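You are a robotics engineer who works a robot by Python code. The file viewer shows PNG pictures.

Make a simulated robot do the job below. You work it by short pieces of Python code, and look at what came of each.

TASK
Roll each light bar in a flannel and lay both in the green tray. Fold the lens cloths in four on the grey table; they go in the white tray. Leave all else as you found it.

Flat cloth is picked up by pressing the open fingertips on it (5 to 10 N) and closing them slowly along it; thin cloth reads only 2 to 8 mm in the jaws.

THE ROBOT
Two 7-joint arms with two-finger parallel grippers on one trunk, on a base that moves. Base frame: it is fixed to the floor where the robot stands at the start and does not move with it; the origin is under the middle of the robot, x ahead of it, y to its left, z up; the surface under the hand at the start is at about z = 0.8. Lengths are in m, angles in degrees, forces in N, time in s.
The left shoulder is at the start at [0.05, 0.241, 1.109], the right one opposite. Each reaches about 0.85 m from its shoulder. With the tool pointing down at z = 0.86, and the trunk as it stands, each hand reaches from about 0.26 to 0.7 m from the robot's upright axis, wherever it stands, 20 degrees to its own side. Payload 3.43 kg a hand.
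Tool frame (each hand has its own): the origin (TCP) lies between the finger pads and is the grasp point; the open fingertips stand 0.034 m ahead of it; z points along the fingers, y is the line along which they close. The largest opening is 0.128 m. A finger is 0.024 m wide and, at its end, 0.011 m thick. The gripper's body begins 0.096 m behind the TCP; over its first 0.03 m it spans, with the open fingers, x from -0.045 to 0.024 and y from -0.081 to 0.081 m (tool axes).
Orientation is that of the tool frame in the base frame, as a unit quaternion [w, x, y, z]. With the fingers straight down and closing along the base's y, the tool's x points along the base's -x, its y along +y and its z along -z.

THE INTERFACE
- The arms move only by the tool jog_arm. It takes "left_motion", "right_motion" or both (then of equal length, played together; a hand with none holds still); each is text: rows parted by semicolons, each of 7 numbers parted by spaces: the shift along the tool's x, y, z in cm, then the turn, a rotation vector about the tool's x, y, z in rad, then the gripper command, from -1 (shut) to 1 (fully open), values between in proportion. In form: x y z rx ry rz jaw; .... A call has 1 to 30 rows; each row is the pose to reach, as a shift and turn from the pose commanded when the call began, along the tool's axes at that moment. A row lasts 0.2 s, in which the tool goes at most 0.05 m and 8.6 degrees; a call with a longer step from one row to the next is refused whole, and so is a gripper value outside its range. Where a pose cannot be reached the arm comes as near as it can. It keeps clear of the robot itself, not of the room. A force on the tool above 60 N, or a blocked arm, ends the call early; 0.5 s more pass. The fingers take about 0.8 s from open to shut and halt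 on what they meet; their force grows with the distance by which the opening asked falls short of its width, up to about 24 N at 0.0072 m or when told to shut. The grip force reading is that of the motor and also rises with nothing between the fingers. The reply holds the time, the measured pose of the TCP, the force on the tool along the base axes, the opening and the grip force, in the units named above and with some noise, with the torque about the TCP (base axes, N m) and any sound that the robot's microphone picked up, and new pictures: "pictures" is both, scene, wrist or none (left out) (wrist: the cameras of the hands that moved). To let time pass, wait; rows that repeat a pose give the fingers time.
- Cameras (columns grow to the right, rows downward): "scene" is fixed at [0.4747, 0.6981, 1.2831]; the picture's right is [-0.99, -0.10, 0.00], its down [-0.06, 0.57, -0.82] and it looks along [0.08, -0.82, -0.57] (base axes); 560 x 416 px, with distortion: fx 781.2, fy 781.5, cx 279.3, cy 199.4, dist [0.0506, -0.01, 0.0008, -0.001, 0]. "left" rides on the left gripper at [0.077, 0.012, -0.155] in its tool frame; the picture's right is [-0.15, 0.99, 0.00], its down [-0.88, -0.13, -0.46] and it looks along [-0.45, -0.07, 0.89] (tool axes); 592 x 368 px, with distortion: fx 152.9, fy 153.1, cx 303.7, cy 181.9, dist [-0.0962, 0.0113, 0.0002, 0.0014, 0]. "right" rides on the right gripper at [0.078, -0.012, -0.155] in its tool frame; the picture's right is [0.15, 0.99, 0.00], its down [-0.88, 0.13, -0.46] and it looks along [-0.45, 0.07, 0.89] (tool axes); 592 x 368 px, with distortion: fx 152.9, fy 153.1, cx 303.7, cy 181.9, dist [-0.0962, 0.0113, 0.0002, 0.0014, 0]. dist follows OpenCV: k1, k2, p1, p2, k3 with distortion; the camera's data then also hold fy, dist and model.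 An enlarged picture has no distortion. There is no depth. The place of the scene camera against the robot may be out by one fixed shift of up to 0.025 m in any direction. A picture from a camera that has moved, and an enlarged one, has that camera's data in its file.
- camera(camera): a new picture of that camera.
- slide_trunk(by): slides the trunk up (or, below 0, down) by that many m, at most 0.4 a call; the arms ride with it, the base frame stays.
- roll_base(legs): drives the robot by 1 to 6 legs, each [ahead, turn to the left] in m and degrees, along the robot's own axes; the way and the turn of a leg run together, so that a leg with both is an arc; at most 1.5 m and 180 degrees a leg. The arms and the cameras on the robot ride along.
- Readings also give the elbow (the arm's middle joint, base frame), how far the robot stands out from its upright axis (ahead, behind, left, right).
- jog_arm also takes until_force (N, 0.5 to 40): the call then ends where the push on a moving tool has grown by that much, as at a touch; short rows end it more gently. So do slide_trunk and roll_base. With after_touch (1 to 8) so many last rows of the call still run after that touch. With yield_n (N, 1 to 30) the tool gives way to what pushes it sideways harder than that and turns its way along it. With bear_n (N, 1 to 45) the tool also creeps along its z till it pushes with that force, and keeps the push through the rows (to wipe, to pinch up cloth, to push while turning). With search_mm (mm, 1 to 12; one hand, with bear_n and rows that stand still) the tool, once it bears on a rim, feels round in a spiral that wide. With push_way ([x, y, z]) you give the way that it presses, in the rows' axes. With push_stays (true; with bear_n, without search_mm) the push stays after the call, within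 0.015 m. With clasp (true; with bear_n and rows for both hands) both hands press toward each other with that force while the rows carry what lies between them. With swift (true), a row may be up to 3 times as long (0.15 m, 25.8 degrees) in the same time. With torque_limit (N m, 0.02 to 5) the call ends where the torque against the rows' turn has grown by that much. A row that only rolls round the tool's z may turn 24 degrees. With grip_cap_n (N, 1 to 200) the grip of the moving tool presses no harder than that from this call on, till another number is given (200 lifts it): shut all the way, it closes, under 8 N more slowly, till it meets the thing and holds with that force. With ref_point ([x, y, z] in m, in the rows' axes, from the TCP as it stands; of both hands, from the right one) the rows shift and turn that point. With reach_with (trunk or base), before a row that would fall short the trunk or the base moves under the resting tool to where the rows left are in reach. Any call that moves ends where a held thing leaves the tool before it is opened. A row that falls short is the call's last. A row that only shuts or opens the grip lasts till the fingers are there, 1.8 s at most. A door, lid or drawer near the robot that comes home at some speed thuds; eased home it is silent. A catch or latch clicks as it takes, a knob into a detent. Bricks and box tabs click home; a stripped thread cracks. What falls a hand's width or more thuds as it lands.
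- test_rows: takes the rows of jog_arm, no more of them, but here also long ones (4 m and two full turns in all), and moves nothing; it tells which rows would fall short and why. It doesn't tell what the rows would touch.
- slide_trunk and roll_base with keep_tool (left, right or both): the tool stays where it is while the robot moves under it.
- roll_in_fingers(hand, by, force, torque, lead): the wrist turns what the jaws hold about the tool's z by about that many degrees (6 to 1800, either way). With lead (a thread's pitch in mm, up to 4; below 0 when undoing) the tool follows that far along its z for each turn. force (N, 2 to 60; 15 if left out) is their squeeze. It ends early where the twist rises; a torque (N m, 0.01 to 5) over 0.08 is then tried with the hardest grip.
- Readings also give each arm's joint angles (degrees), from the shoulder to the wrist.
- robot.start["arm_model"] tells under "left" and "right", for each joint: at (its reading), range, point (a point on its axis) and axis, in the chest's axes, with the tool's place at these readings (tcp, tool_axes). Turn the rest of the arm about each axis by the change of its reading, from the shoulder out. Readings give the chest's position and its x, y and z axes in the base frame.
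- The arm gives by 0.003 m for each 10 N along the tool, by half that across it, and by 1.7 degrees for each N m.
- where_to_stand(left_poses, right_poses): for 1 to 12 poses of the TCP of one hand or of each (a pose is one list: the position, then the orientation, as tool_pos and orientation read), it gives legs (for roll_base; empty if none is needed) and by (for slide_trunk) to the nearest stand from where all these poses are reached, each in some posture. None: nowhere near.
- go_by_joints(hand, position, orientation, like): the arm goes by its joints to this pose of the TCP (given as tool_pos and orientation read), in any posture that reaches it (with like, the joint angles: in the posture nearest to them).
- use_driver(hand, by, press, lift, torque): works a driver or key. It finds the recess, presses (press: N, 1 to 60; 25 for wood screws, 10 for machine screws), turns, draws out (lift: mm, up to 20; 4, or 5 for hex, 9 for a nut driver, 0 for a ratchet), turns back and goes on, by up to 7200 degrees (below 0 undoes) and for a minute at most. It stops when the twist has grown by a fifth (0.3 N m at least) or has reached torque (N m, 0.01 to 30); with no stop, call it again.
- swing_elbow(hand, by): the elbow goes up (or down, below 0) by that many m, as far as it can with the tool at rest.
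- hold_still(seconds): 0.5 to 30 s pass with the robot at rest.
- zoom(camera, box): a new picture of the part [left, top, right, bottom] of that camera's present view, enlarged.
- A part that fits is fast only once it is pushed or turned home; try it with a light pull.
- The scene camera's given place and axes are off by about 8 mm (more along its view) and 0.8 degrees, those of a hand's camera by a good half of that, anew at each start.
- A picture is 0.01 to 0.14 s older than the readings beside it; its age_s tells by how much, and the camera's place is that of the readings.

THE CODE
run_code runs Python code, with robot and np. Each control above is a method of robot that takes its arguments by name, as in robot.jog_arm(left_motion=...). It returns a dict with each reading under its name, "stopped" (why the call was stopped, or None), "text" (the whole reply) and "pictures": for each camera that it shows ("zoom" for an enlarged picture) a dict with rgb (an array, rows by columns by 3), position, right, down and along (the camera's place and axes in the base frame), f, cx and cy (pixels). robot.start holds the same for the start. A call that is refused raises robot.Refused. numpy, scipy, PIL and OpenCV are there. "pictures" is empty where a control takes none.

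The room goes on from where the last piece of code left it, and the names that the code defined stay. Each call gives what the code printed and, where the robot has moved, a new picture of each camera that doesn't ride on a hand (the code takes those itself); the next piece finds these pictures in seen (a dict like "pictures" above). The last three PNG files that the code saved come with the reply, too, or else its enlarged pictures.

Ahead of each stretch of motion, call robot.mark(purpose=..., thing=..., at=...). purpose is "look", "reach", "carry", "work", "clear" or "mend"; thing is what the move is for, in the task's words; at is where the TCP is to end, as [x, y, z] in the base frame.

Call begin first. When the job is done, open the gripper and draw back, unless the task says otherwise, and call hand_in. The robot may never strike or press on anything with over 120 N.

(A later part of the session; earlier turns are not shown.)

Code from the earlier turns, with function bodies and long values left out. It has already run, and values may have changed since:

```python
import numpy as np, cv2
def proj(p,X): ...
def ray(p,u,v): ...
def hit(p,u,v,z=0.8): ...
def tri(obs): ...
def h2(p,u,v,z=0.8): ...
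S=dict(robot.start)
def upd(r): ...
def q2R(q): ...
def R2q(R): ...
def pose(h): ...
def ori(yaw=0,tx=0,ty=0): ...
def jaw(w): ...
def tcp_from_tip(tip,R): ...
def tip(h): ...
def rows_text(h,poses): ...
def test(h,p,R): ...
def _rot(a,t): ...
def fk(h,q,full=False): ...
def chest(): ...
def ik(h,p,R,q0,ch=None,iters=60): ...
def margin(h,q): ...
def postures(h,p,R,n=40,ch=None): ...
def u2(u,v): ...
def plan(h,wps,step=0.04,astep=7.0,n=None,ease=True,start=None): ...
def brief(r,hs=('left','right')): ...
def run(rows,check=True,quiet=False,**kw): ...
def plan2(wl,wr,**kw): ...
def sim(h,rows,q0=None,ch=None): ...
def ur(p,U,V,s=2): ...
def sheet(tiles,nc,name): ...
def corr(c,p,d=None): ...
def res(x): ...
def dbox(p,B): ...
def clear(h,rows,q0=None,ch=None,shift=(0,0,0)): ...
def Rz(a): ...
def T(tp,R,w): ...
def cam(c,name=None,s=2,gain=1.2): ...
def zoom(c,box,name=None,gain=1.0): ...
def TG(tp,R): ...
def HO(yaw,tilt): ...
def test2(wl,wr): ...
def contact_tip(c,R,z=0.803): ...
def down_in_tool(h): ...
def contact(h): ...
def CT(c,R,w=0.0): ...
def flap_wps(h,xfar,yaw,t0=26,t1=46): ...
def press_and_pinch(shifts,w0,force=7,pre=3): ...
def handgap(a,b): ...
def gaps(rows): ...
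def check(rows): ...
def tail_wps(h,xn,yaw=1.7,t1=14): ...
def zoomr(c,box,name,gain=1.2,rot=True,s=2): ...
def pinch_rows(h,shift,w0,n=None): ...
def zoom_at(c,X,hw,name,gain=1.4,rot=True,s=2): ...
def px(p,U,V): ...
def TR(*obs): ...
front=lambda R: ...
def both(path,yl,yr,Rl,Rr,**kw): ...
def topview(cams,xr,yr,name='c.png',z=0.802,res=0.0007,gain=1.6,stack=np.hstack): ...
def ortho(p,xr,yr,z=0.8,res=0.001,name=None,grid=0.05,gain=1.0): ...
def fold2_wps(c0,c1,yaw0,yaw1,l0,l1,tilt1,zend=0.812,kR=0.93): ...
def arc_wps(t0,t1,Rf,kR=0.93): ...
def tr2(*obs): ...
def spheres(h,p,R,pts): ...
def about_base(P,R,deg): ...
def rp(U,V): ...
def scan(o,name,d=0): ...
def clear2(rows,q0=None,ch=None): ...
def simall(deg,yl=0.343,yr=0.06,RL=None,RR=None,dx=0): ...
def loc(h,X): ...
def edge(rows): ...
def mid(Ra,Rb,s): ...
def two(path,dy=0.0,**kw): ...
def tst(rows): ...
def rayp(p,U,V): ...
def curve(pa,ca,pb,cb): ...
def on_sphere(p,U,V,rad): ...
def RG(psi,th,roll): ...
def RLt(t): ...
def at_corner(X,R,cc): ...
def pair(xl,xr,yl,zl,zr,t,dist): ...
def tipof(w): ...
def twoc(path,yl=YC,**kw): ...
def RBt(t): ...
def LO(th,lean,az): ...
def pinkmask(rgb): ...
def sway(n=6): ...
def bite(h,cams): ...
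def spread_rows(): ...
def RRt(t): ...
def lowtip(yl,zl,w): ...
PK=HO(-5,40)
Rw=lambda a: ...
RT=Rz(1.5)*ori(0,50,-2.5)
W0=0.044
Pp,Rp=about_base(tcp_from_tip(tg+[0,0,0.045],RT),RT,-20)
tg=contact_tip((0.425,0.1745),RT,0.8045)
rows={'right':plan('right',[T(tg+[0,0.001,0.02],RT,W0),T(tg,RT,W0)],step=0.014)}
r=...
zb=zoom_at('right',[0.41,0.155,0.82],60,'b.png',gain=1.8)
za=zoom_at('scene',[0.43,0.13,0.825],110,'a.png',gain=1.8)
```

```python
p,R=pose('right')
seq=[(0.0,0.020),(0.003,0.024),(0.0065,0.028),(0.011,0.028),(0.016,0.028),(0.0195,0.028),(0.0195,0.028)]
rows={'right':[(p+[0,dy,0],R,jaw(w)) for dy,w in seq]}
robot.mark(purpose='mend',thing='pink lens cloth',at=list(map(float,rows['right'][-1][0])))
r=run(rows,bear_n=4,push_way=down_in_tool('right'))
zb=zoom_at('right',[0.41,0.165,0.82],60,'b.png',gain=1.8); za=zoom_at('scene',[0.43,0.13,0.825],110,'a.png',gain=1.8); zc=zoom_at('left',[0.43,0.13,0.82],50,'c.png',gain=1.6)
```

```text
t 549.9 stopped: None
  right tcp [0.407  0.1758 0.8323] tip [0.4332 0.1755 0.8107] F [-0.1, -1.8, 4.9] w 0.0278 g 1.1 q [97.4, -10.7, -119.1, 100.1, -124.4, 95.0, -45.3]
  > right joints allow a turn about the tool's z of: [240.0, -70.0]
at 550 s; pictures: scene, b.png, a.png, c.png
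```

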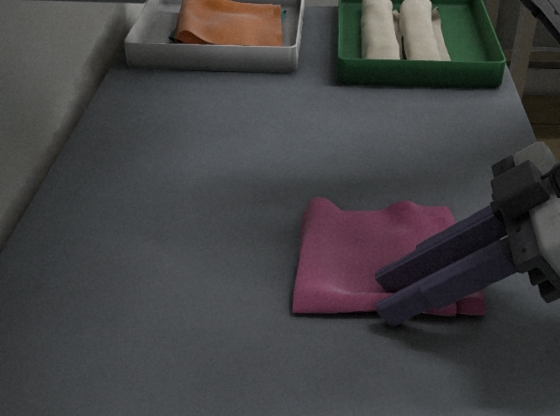

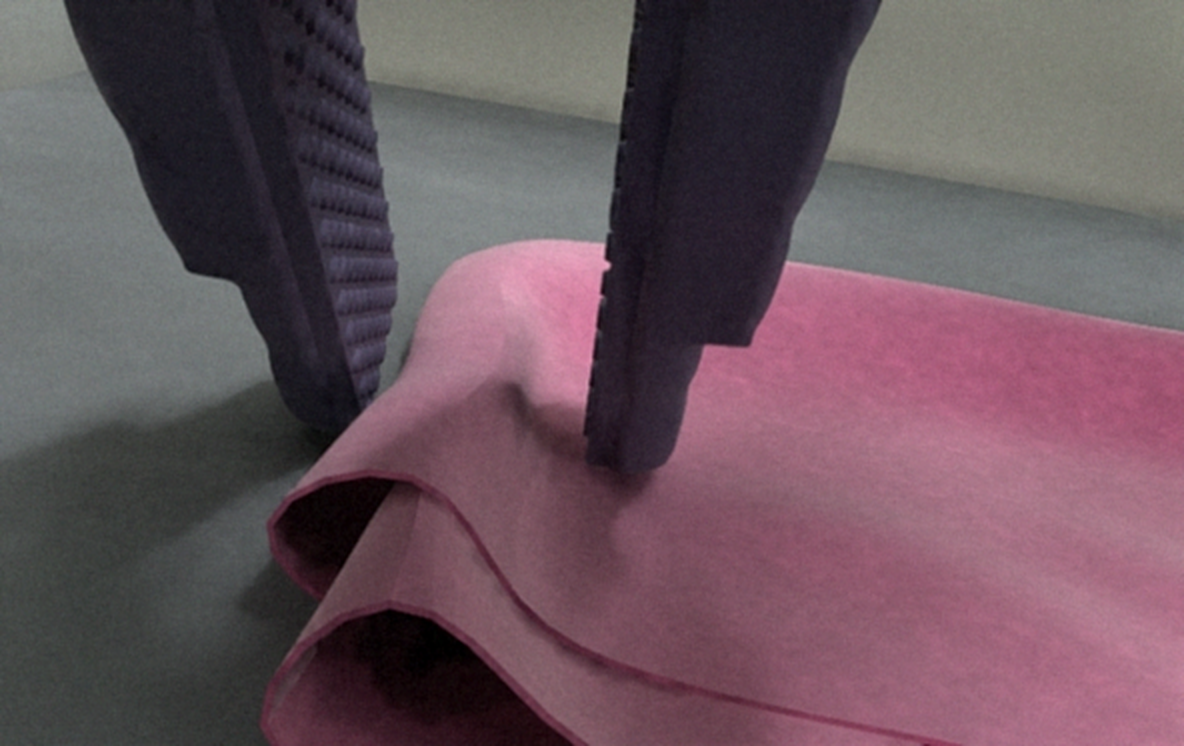

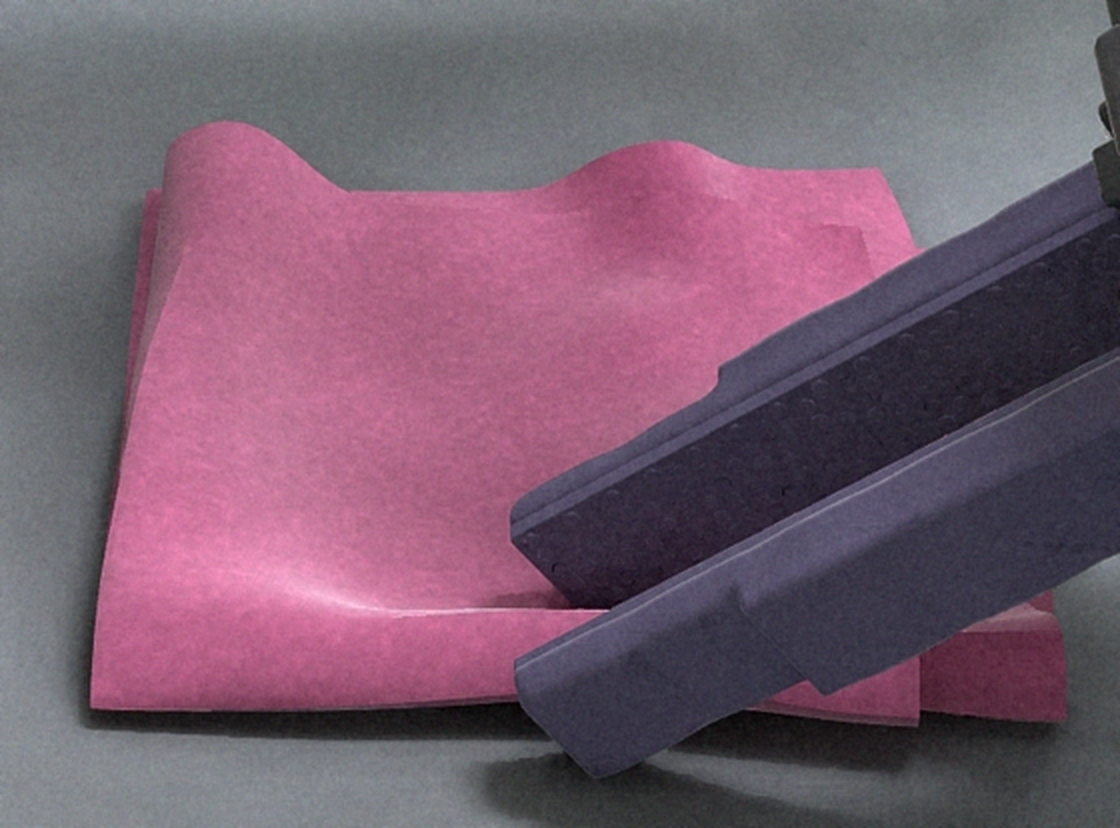

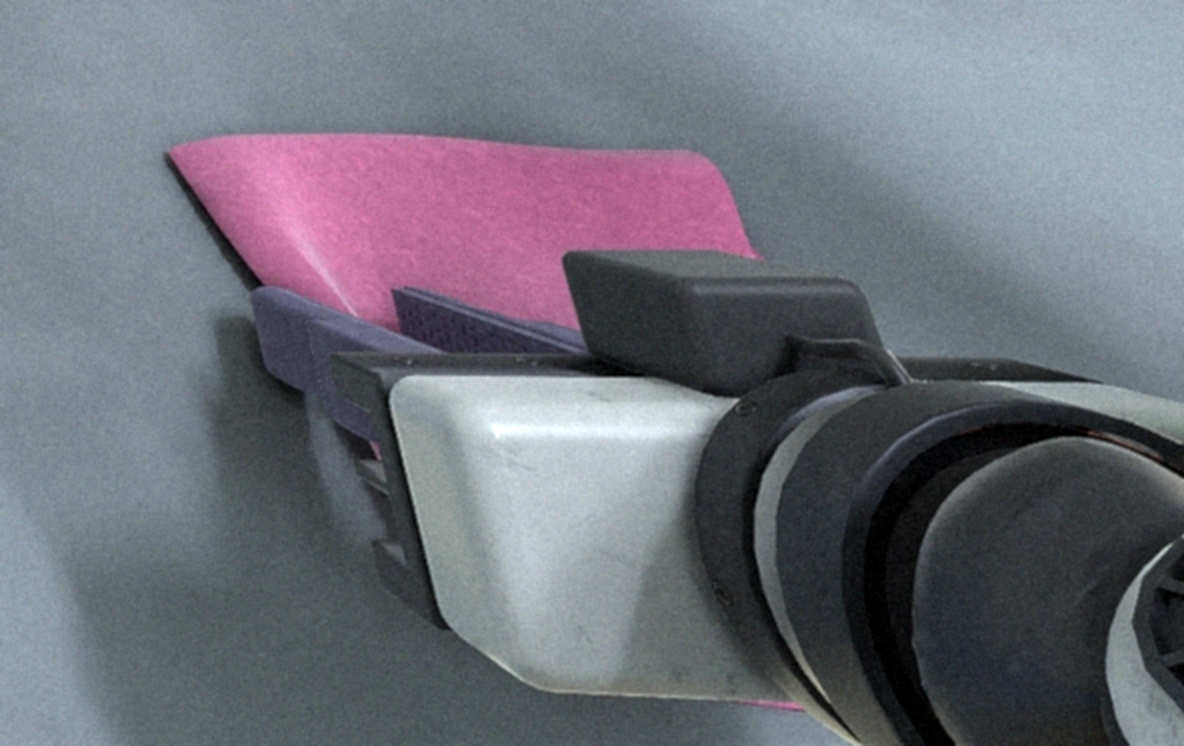

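```python
r=press_and_pinch({'right':[0,-0.009,0]},0.028,force=5,pre=1)
zb=zoom_at('right',[0.41,0.165,0.82],60,'b.png',gain=1.8); za=zoom_at('scene',[0.43,0.13,0.825],110,'a.png',gain=1.8)
```

```text
t 552.0 stopped: None
  right tcp [0.4063 0.1685 0.8326] tip [0.4325 0.1683 0.8109] F [-1.1, 2.7, 7.1] w 0.012 g 24.0 q [97.7, -9.7, -119.4, 102.1, -124.8, 95.2, -44.2]
  > right joints allow a turn about the tool's z of: [240.0, -80.0]
at 552 s; pictures: scene, b.png, a.png
```

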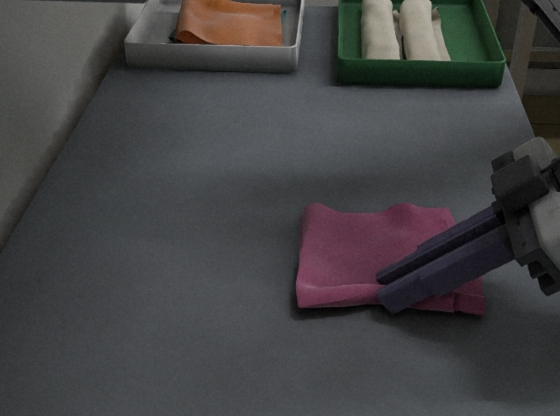

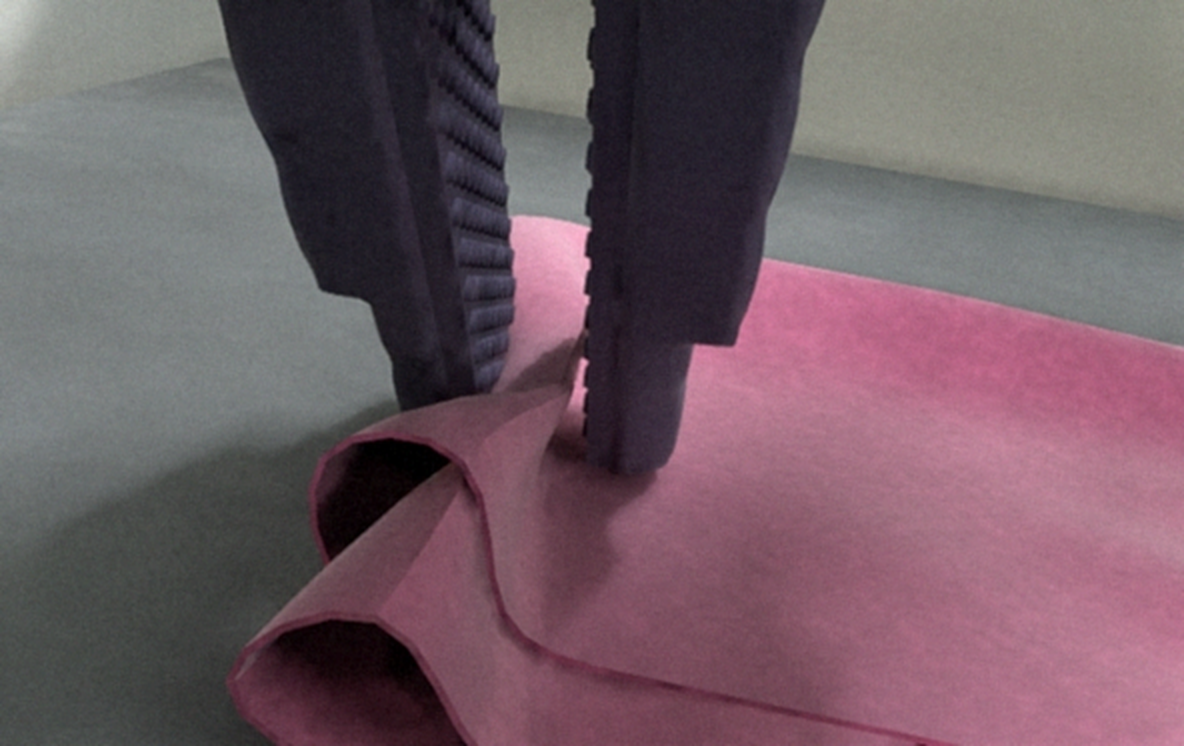

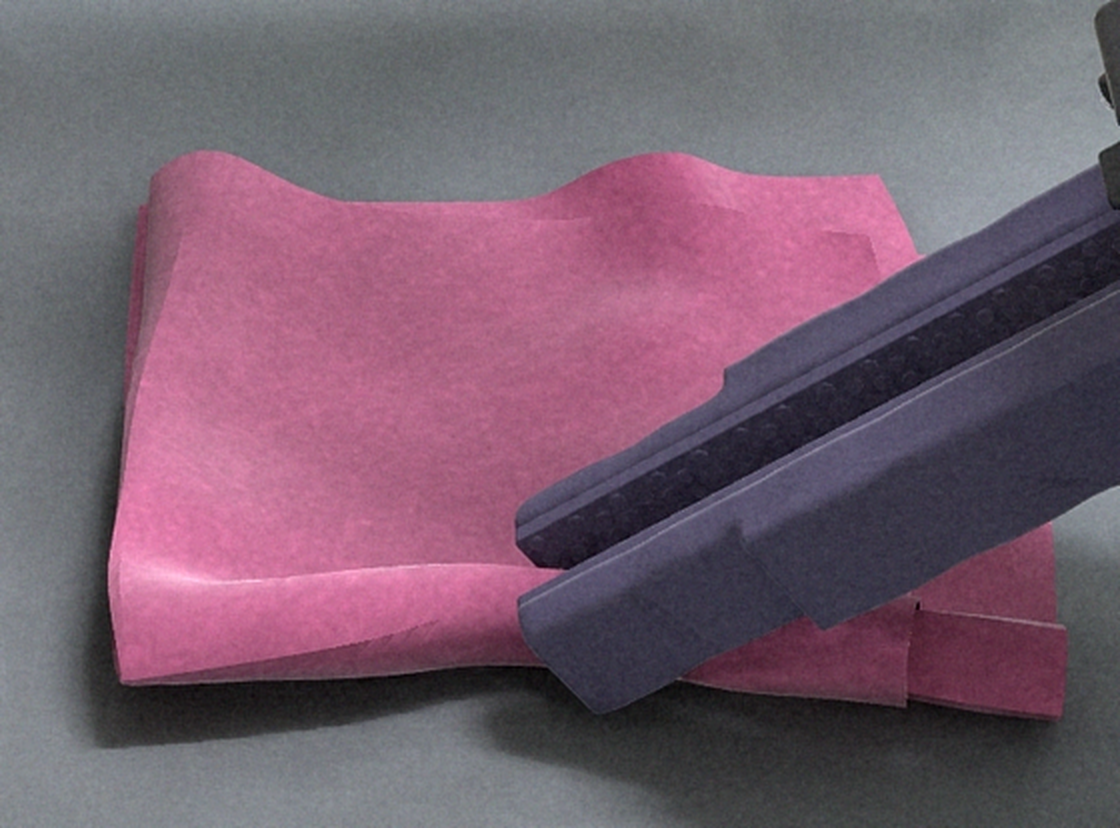

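```python
for R_ in (ori(-90,5,-20),ori(-80,8,-22),ori(-60,8,-22),ori(-90,0,-25)):
    c_=contact_tip((0.493,0.137),R_,0.809)
    wl=[T((0.39,0.33,1.03),mid(pose('left')[1],R_,0.5),0.02),TG((0.475,0.19,0.90),mid(pose('left')[1],R_,0.95)),TG(c_+[0,0,0.03],R_),TG(c_,R_)]
    rows={'left':plan('left',wl)}
    check(rows); clear2(rows['left']); tst(rows); print(c_.round(4))
zc=zoom_at('left',[0.47,0.14,0.82],40,'c.png',gain=1.6)
```

```text
left rows 21 ik True shelf clearance 0.035 at row 15 min margin 17 q end [ 90.  11. -98.  69. 106. -66. -55.] elbow [0.223 0.386 1.105]
hand gap 0.039 at row 20
left shelf-2 clearance 0.093 at row 0
every row is in reach
[0.493  0.1257 0.8131]
left rows 19 ik True shelf clearance 0.043 at row 14 min margin 17 q end [ 90.  14. -98.  73. 105. -62. -43.] elbow [0.215 0.4   1.104]
hand gap 0.039 at row 18
left shelf-2 clearance 0.093 at row 0
every row is in reach
[0.4951 0.1262 0.8137]
left rows 17 ik True shelf clearance 0.045 at row 14 min margin 18 q end [ 90.  13. -98.  72. 106. -62. -24.] elbow [0.217 0.398 1.104]
hand gap 0.042 at row 16
left shelf-2 clearance 0.094 at row 0
every row is in reach
[0.4989 0.1277 0.8137]
left rows 21 ik True shelf clearance 0.016 at row 18 min margin 17 q end [ 88.   9. -96.  60. 114. -71. -64.] elbow [0.227 0.377 1.094]
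hand gap 0.041 at row 20
left shelf-2 clearance 0.093 at row 0
every row is in reach
[0.493  0.1261 0.8141]
at 552 s; pictures: scene, c.png
```

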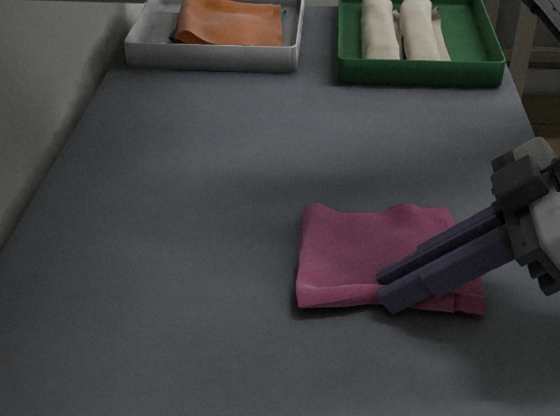

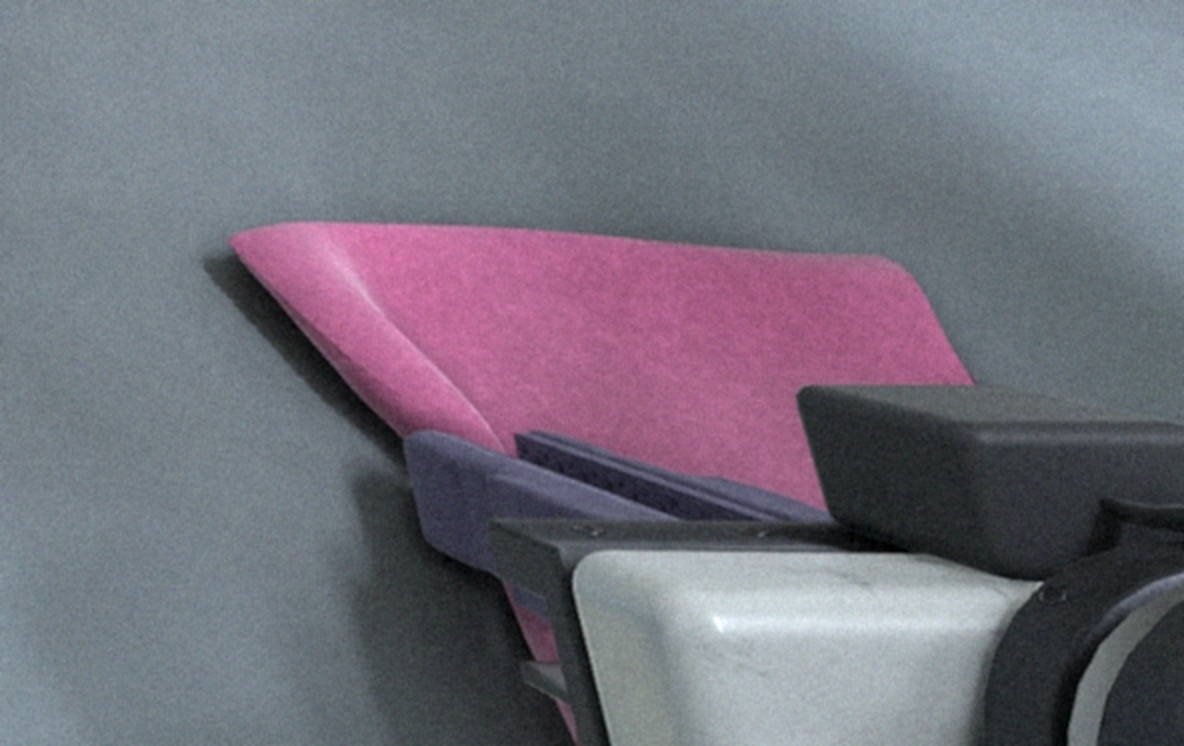

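```python
RP=ori(-70,9,-22)
c_=contact_tip((0.487,0.149),RP,0.809)
wl=[T((0.39,0.33,1.03),mid(pose('left')[1],RP,0.5),0.02),TG((0.472,0.20,0.905),mid(pose('left')[1],RP,0.95)),TG(c_+[0,0.004,0.035],RP),TG(c_,RP)]
rows={'left':plan('left',wl)}
g_=check(rows)
robot.mark(purpose='mend',thing='pink lens cloth',at=list(map(float,rows['left'][-1][0])))
r=run(rows) if g_>0.03 else None
if r and not r['stopped']:
    r=run({'left':[(*pose('left'),-1.0)]*5},bear_n=12,push_way=down_in_tool('left'),push_stays=True)
zb=zoom_at('right',[0.42,0.165,0.82],60,'b.png',gain=1.8); za=zoom_at('scene',[0.43,0.13,0.825],110,'a.png',gain=1.8); zc=zoom_at('left',[0.45,0.16,0.82],60,'c.png',gain=1.6)
```

```text
left rows 18 ik True shelf clearance 0.043 at row 13 min margin 17 q end [ 90.  16. -99.  76. 104. -61. -33.] elbow [0.208 0.413 1.105]
hand gap 0.032 at row 17
t 556.8 stopped: None
  left tcp [0.4868 0.1509 0.845 ] tip [0.492  0.1383 0.8139] F [1.3, 0.0, 0.2] w 0.0 g 19.0 q [89.1, 16.3, -97.4, 75.9, 103.3, -61.7, -32.7]
  > left joints allow a turn about the tool's z of: [140.0, -230.0]
t 558.0 stopped: None
  left tcp [0.4868 0.1509 0.8376] tip [0.4922 0.1382 0.8065] F [-0.4, 0.2, 11.5] w 0.0 g 18.8 q [88.1, 16.3, -97.5, 75.8, 102.6, -61.0, -32.9]
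  > left joints allow a turn about the tool's z of: [140.0, -230.0]
at 558 s; pictures: scene, b.png, a.png, c.png
```

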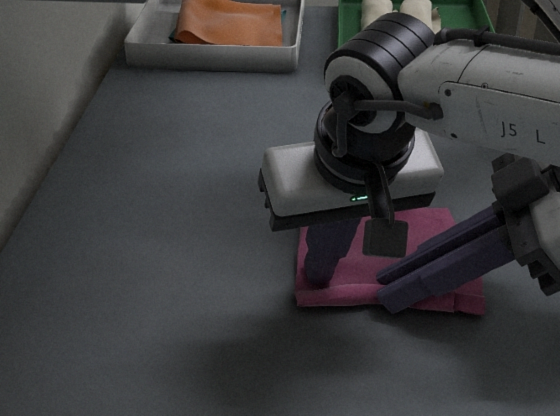

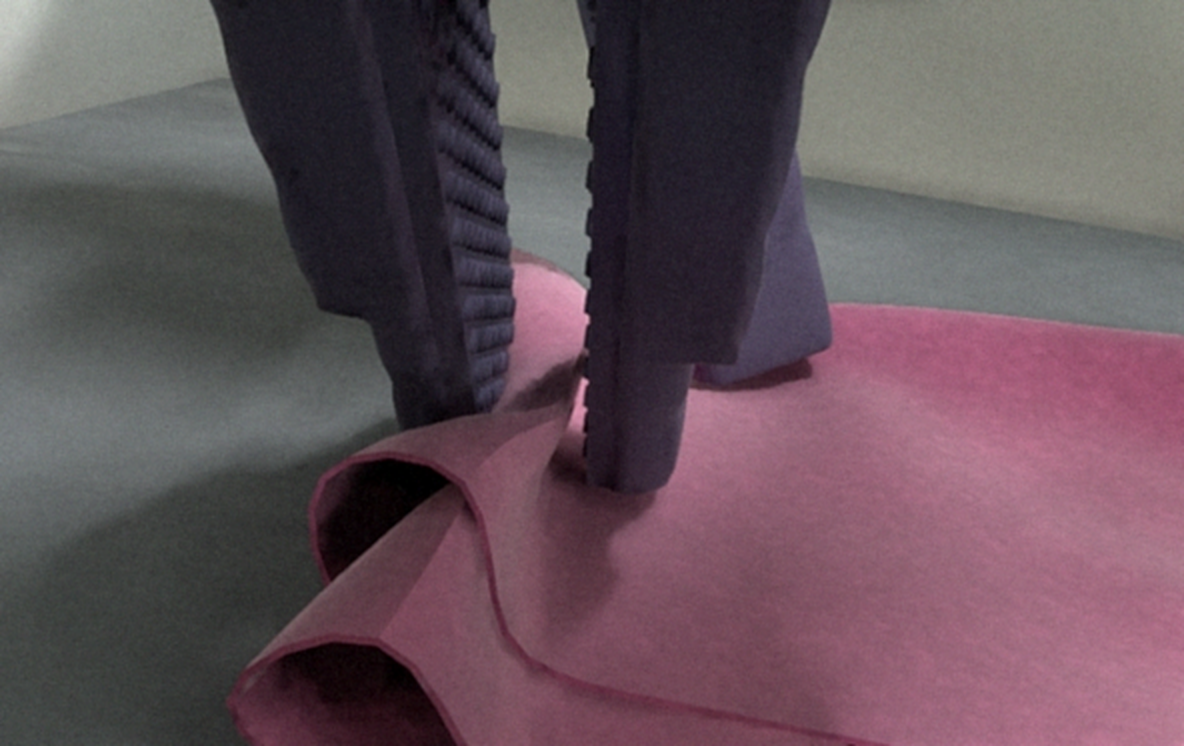

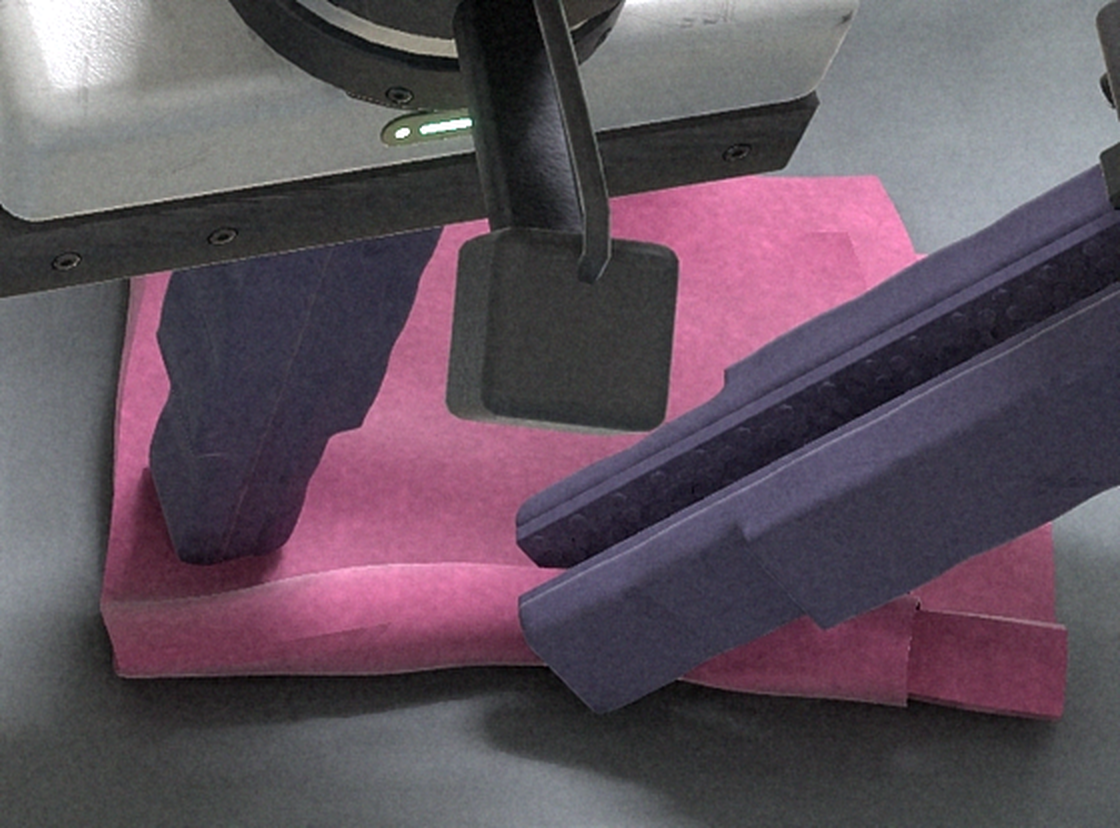

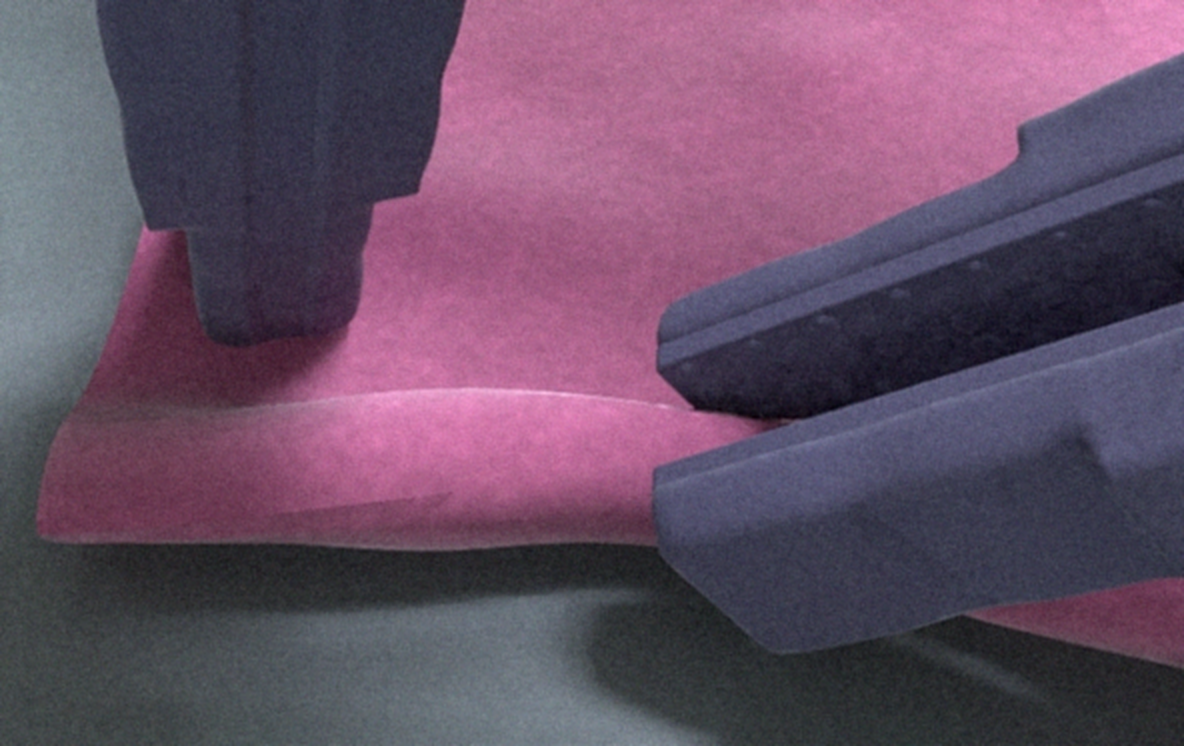

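```python
p,R=pose('right')
rows={'right':[(p+[0,0,0.002],R,-1.0),(p+[0,0,0.003],R,-1.0),(p+[0,0,0.003],R,-1.0)]+[(p+[-0.002*i,0,0.003],R,-1.0) for i in range(1,7)]}
robot.mark(purpose='mend',thing='pink lens cloth',at=list(map(float,rows['right'][-1][0])))
r=run(rows,grip_cap_n=2,until_force=12); brief(r,('left',))
zb=zoom_at('right',[0.41,0.165,0.82],60,'b.png',gain=1.8); za=zoom_at('scene',[0.43,0.13,0.825],110,'a.png',gain=1.8); zc=zoom_at('left',[0.44,0.16,0.82],60,'c.png',gain=1.6)
```

```text
t 560.0 stopped: None
  right tcp [0.3952 0.1682 0.8339] tip [0.4213 0.1679 0.8121] F [3.5, -0.7, -0.8] w 0.0138 g 3.2 q [97.7, -10.5, -118.7, 103.0, -123.8, 96.3, -43.4]
  > right joints allow a turn about the tool's z of: [230.0, -70.0]
t 560.0 stopped: None
  left tcp [0.4867 0.1509 0.8376] tip [0.4921 0.1382 0.8065] F [-0.9, 0.0, 11.5] w 0.0 g 18.7 q [88.1, 16.3, -97.4, 75.8, 102.7, -61.1, -32.9]
  > right joints allow a turn about the tool's z of: [230.0, -70.0]
at 560 s; pictures: scene, b.png, a.png, c.png
```

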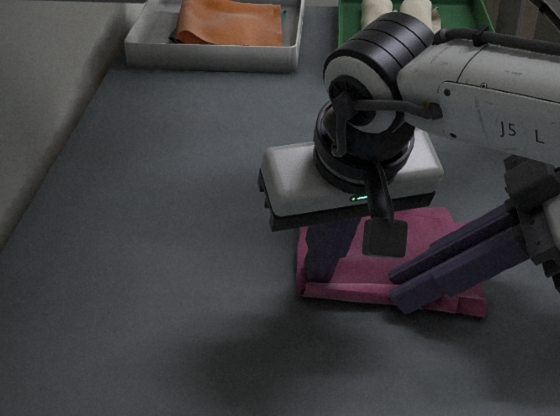

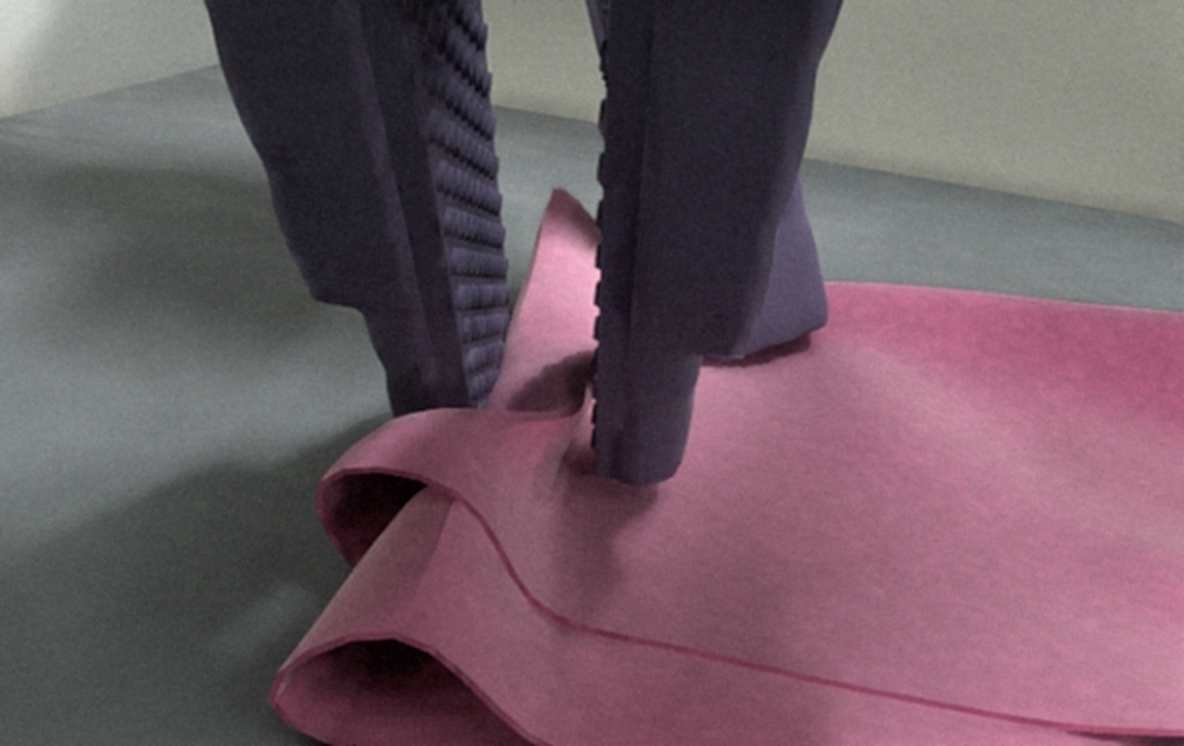

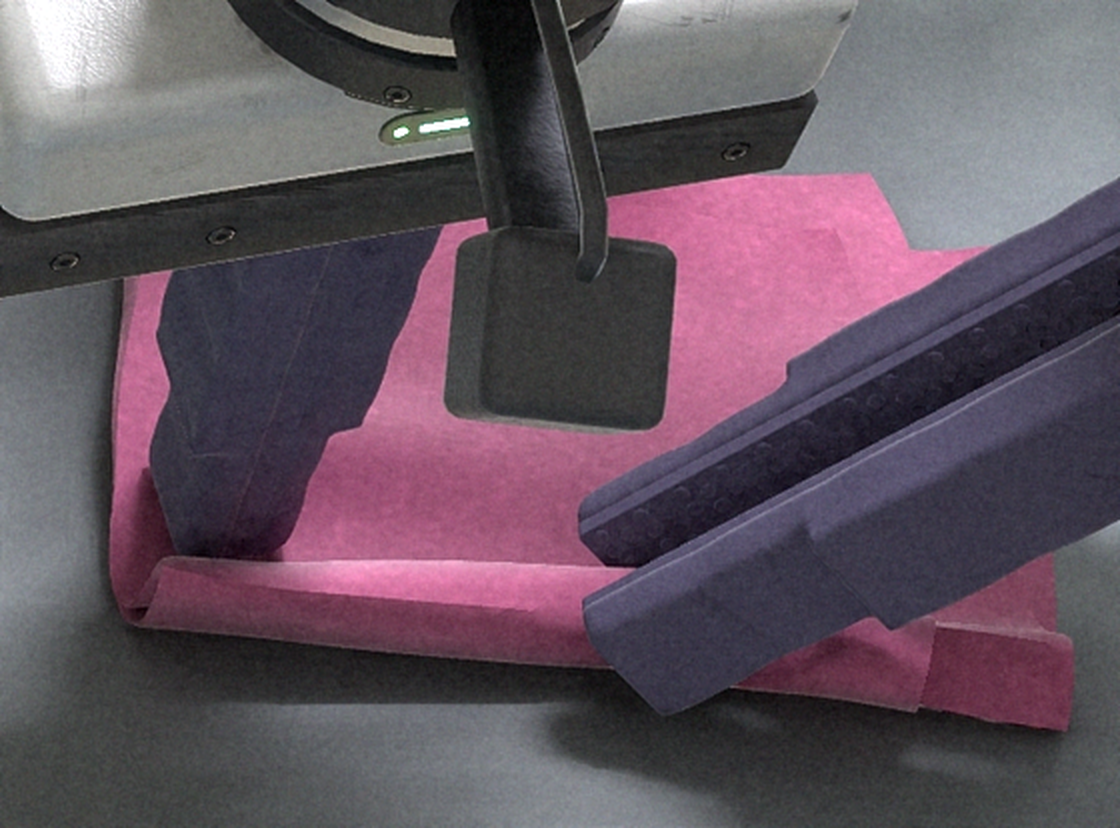

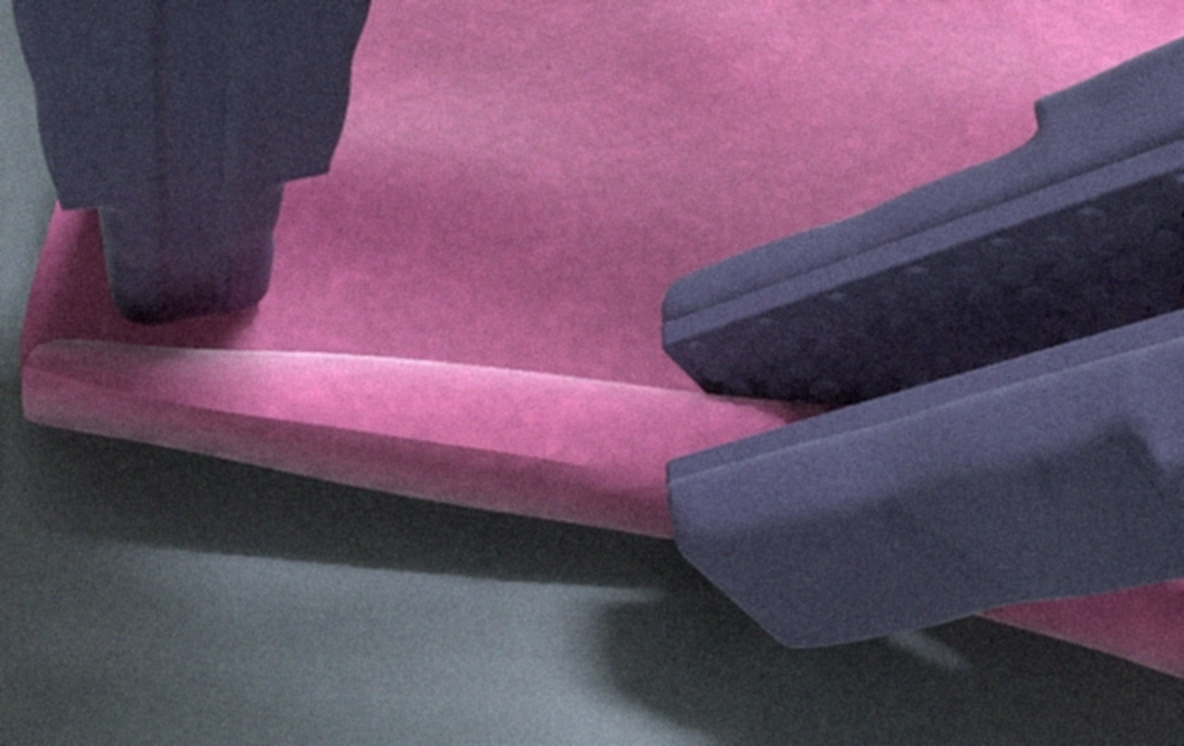

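```python
RT2=Rz(90)*ori(0,50,2.5)
print(RT2.apply([0,0,1]).round(3),RT2.apply([0,1,0]).round(3))
tg2=contact_tip((0.495,0.105),RT2,0.8045); print(tg2)
p,R=pose('right'); t=tip('right')
wr=[T(t+[0.004,0.006,0.045],R,0.032),T((0.455,0.14,0.875),mid(R,RT2,0.5),0.04),T(tg2+[0,0,0.05],RT2,0.044),T(tg2,RT2,0.044)]
rr=plan('right',wr); o=clear('right',rr); print([np.round(x[0]) for x in o][::4]); tst({'right':rr})
# lift with the turn back
st=(tcp_from_tip(tg2+[-0.018,0,0],RT2),RT2,-1.0)
wr2=[TG((0.465,0.112,0.86),RT2),TG((0.44,0.11,0.93),HO(88,50)),TG((0.425,0.10,0.985),HO(80,50)),TG((0.435,0.05,0.995),HO(40,50)),TG((0.445,0.0,0.995),HO(0,50))]
rr2=plan('right',wr2,start=st); o2=clear('right',rr2,q0=o[-1][0]); print([np.round(x[0]) for x in o2][::4])
```

```text
[-0.028  0.766 -0.642] [-0.999  0.     0.044]
[0.4954 0.1127 0.8137]
right rows 19 ik False shelf clearance 0.044 at row 16 min margin 0 q end [ 112.   37. -146.  100. -164.  -18. -104.] elbow [ 0.401 -0.293  1.188]
[array([  99.,  -10., -117.,  104., -122.,   97.,  -45.]), array([ 107.,    2., -116.,  117., -129.,   87.,  -55.]), array([ 113.,   26., -126.,  131., -147.,   59.,  -73.]), array([ 122.,   40., -141.,  121., -150.,   14.,  -99.]), array([ 118.,   38., -147.,  102., -164.,  -19., -101.])]
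right hand would fall short: row 15, 16, 17, 18, 19 (row 15: joint 3 at its end (1 is at the shoulder); short by 0.008 m and 5.0 degrees; another posture of the arm reaches the last pose; with reach_with the robot looks for a place from which the rows are in reach)
right rows 20 ik False shelf clearance 0.055 at row 4 min margin 0 q end [ 121.   29. -102.  139. -109.  103.  -54.] elbow [ 0.386 -0.249  1.251]
[array([ 115.,   38., -147.,  105., -164.,  -15., -103.]), array([ 134.,   42., -147.,  122., -164.,   -6.,  -78.]), array([  96.,   62.,  -82.,  139., -110.,   57., -136.]), array([ 110.,   51.,  -92.,  144., -119.,   78.,  -97.]), array([ 121.,   34., -102.,  143., -114.,   96.,  -63.])]
at 560 s; pictures: scene
```

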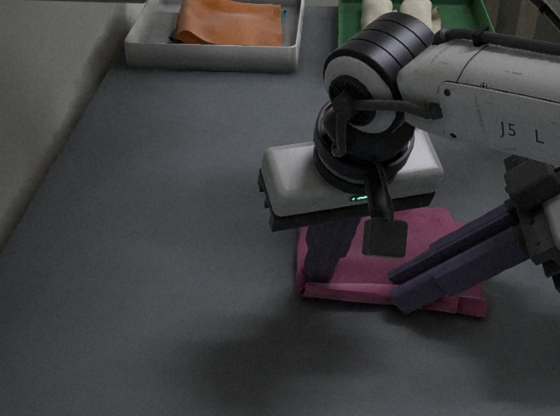

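```python
c0,C0=chest(); ch0=(c0,Rz(-19.9).as_matrix()@C0); print(np.round(ch0[1],3))
p,R=pose('right'); t=tip('right')
up=T(t+[0.004,0.006,0.05],R,0.036)
o=sim('right',plan('right',[up])); st=(*about_base(up[0],up[1],-19.9),up[2]); print(tipof(st))
wr=[T((0.475,0.05,0.87),mid(st[1],RT2,0.55),0.04),T(tg2+[0,0,0.045],RT2,0.044),T(tg2,RT2,0.044)]
rr=plan('right',wr,start=st); o=clear('right',rr,q0=o[-1][0],ch=ch0); print([np.round(x[0]) for x in o][::4])
st2=(tcp_from_tip(tg2+[-0.018,0,0],RT2),RT2,-1.0)
wr2=[TG((0.465,0.112,0.86),RT2),TG((0.445,0.105,0.93),HO(88,50)),TG((0.435,0.08,0.985),HO(78,50)),TG((0.46,-0.04,0.995),HO(40,50)),TG((0.545,-0.185,0.985),HO(5,54)),TG((0.638,-0.25,0.972),HO(0,58)),TG((0.667,-0.33,0.96),HO(2,58))]
rr2=plan('right',wr2,start=st2); o2=clear('right',rr2,q0=o[-1][0],ch=ch0); print([np.round(x[0]) for x in o2][::4])
```

```text
[[ 1.    -0.005 -0.001]
 [ 0.005  1.     0.   ]
 [ 0.001 -0.     1.   ]]
[0.458  0.0129 0.8621]
right rows 21 ik True shelf clearance 0.051 at row 18 min margin 1 q end [ 107.    4. -146.   76. -150.  -34. -107.] elbow [ 0.335 -0.25   1.182]
[array([ 104.,   -8., -113.,  106., -121.,   97.,  -49.]), array([ 108.,    3., -116.,  118., -132.,   82.,  -59.]), array([ 111.,   17., -122.,  123., -145.,   55.,  -76.]), array([ 115.,   21., -131.,  113., -145.,   18.,  -97.]), array([ 116.,    7., -144.,   88., -146.,  -24., -103.]), array([ 107.,    4., -146.,   76., -150.,  -34., -107.])]
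right rows 25 ik True shelf clearance 0.024 at row 23 min margin 0 q end [ 131.   51. -147.  102. -139.   28.  -94.] elbow [ 0.201 -0.474  1.228]
[array([ 110.,    6., -144.,   83., -150.,  -30., -108.]), array([ 129.,   10., -143.,   99., -147.,  -26., -102.]), array([ 148.,   21., -145.,  121., -137.,   -5.,  -92.]), array([ 153.,   30., -146.,  134., -132.,   20.,  -84.]), array([ 148.,   37., -147.,  132., -134.,   42.,  -76.]), array([ 134.,   40., -147.,  112., -141.,   40.,  -77.]), array([ 131.,   51., -147.,  102., -139.,   28.,  -94.])]
at 560 s; pictures: none, as the robot has not moved
```

```python
p,R=pose('right'); t=tip('right'); pl_,Rl=pose('left'); tl_=tip('left')
rr=[(p+[0.003,0.002,0],R,jaw(0.022)),(p+[0.005,0.007,0],R,jaw(0.032)),(p+[0.005,0.009,0.001],R,jaw(0.036))]
rr+=plan('right',[T(t+[0.006,0.009,0.05],R,0.04)],start=rr[-1],step=0.02)
Pk,Rk=about_base(tcp_from_tip((0.42,0.30,1.07),PK),PK,19.9)
rl=[(pl_,Rl,-1.0)]*2
rl+=plan('left',[TG(tl_+[0,0.006,0.04],Rl),T((0.465,0.21,0.92),mid(Rl,Rk,0.1),0.005),T((0.385,0.32,1.02),mid(Rl,Rk,0.55),0.025),(Pk,Rk,jaw(0.04))],start=rl[-1])
rows={'left':rl,'right':rr}
g_=check(rows); clear2(rl)
robot.mark(purpose='mend',thing='pink lens cloth',at=list(map(float,rr[-1][0])))
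r=run(rows,grip_cap_n=200) if g_>0.025 else None
if r and not r['stopped']:
    r=upd(robot.roll_base(legs=[[0,-19.9]])); brief(r); print(S['robot x, y, heading'])
za=zoom_at('scene',[0.43,0.11,0.815],120,'a.png',gain=1.8); zc=zoom_at('left',[0.44,0.12,0.81],60,'c.png',gain=1.6); topview(['scene','left'],(0.30,0.56),(-0.01,0.24),'b.png',res=0.0005)
```

```text
left rows 20 ik True shelf clearance 0.045 at row 5 min margin 12 q end [128.  79. -90. 132.  91. -86.  49.] elbow [-0.099  0.547  1.156]
right rows 7 ik True shelf clearance 0.134 at row 0 min margin 12 q end [ 103.   -9. -113.  104. -119.   98.  -48.] elbow [ 0.37  -0.045  1.169]
hand gap 0.037 at row 1
left shelf-2 clearance 0.091 at row 19
t 564.6 stopped: None
  left tcp [0.2715 0.4243 1.0918] tip [0.2925 0.43   1.0657] F [-0.5, -1.6, -0.1] w 0.041 g 0.0 q [125.1, 79.2, -87.6, 132.8, 89.8, -86.4, 49.3]
  right tcp [0.4005 0.1774 0.8837] tip [0.4266 0.1771 0.8619] F [-0.2, -0.2, -2.1] w 0.0398 g 0.0 q [103.1, -9.0, -113.1, 103.5, -119.3, 97.7, -48.0]
  > left joints allow a turn about the tool's z of: [220.0, -120.0]
  > right joints allow a turn about the tool's z of: [230.0, -110.0]
t 566.2 stopped: None
  left tcp [0.3986 0.3015 1.0915] tip [0.4203 0.2997 1.0654] F [-0.8, -1.1, 1.5] w 0.041 g 0.1 q [125.0, 79.3, -87.6, 132.9, 89.8, -86.4, 49.2]
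  right tcp [0.4355 0.0244 0.8838] tip [0.4598 0.0152 0.8619] F [-0.3, -1.5, -0.8] w 0.0398 g 0.1 q [103.1, -9.0, -113.1, 103.6, -119.2, 97.8, -47.8]
[-0.0164, 0.0032, 0.1]
at 566 s; pictures: scene, a.png, c.png, b.png
```

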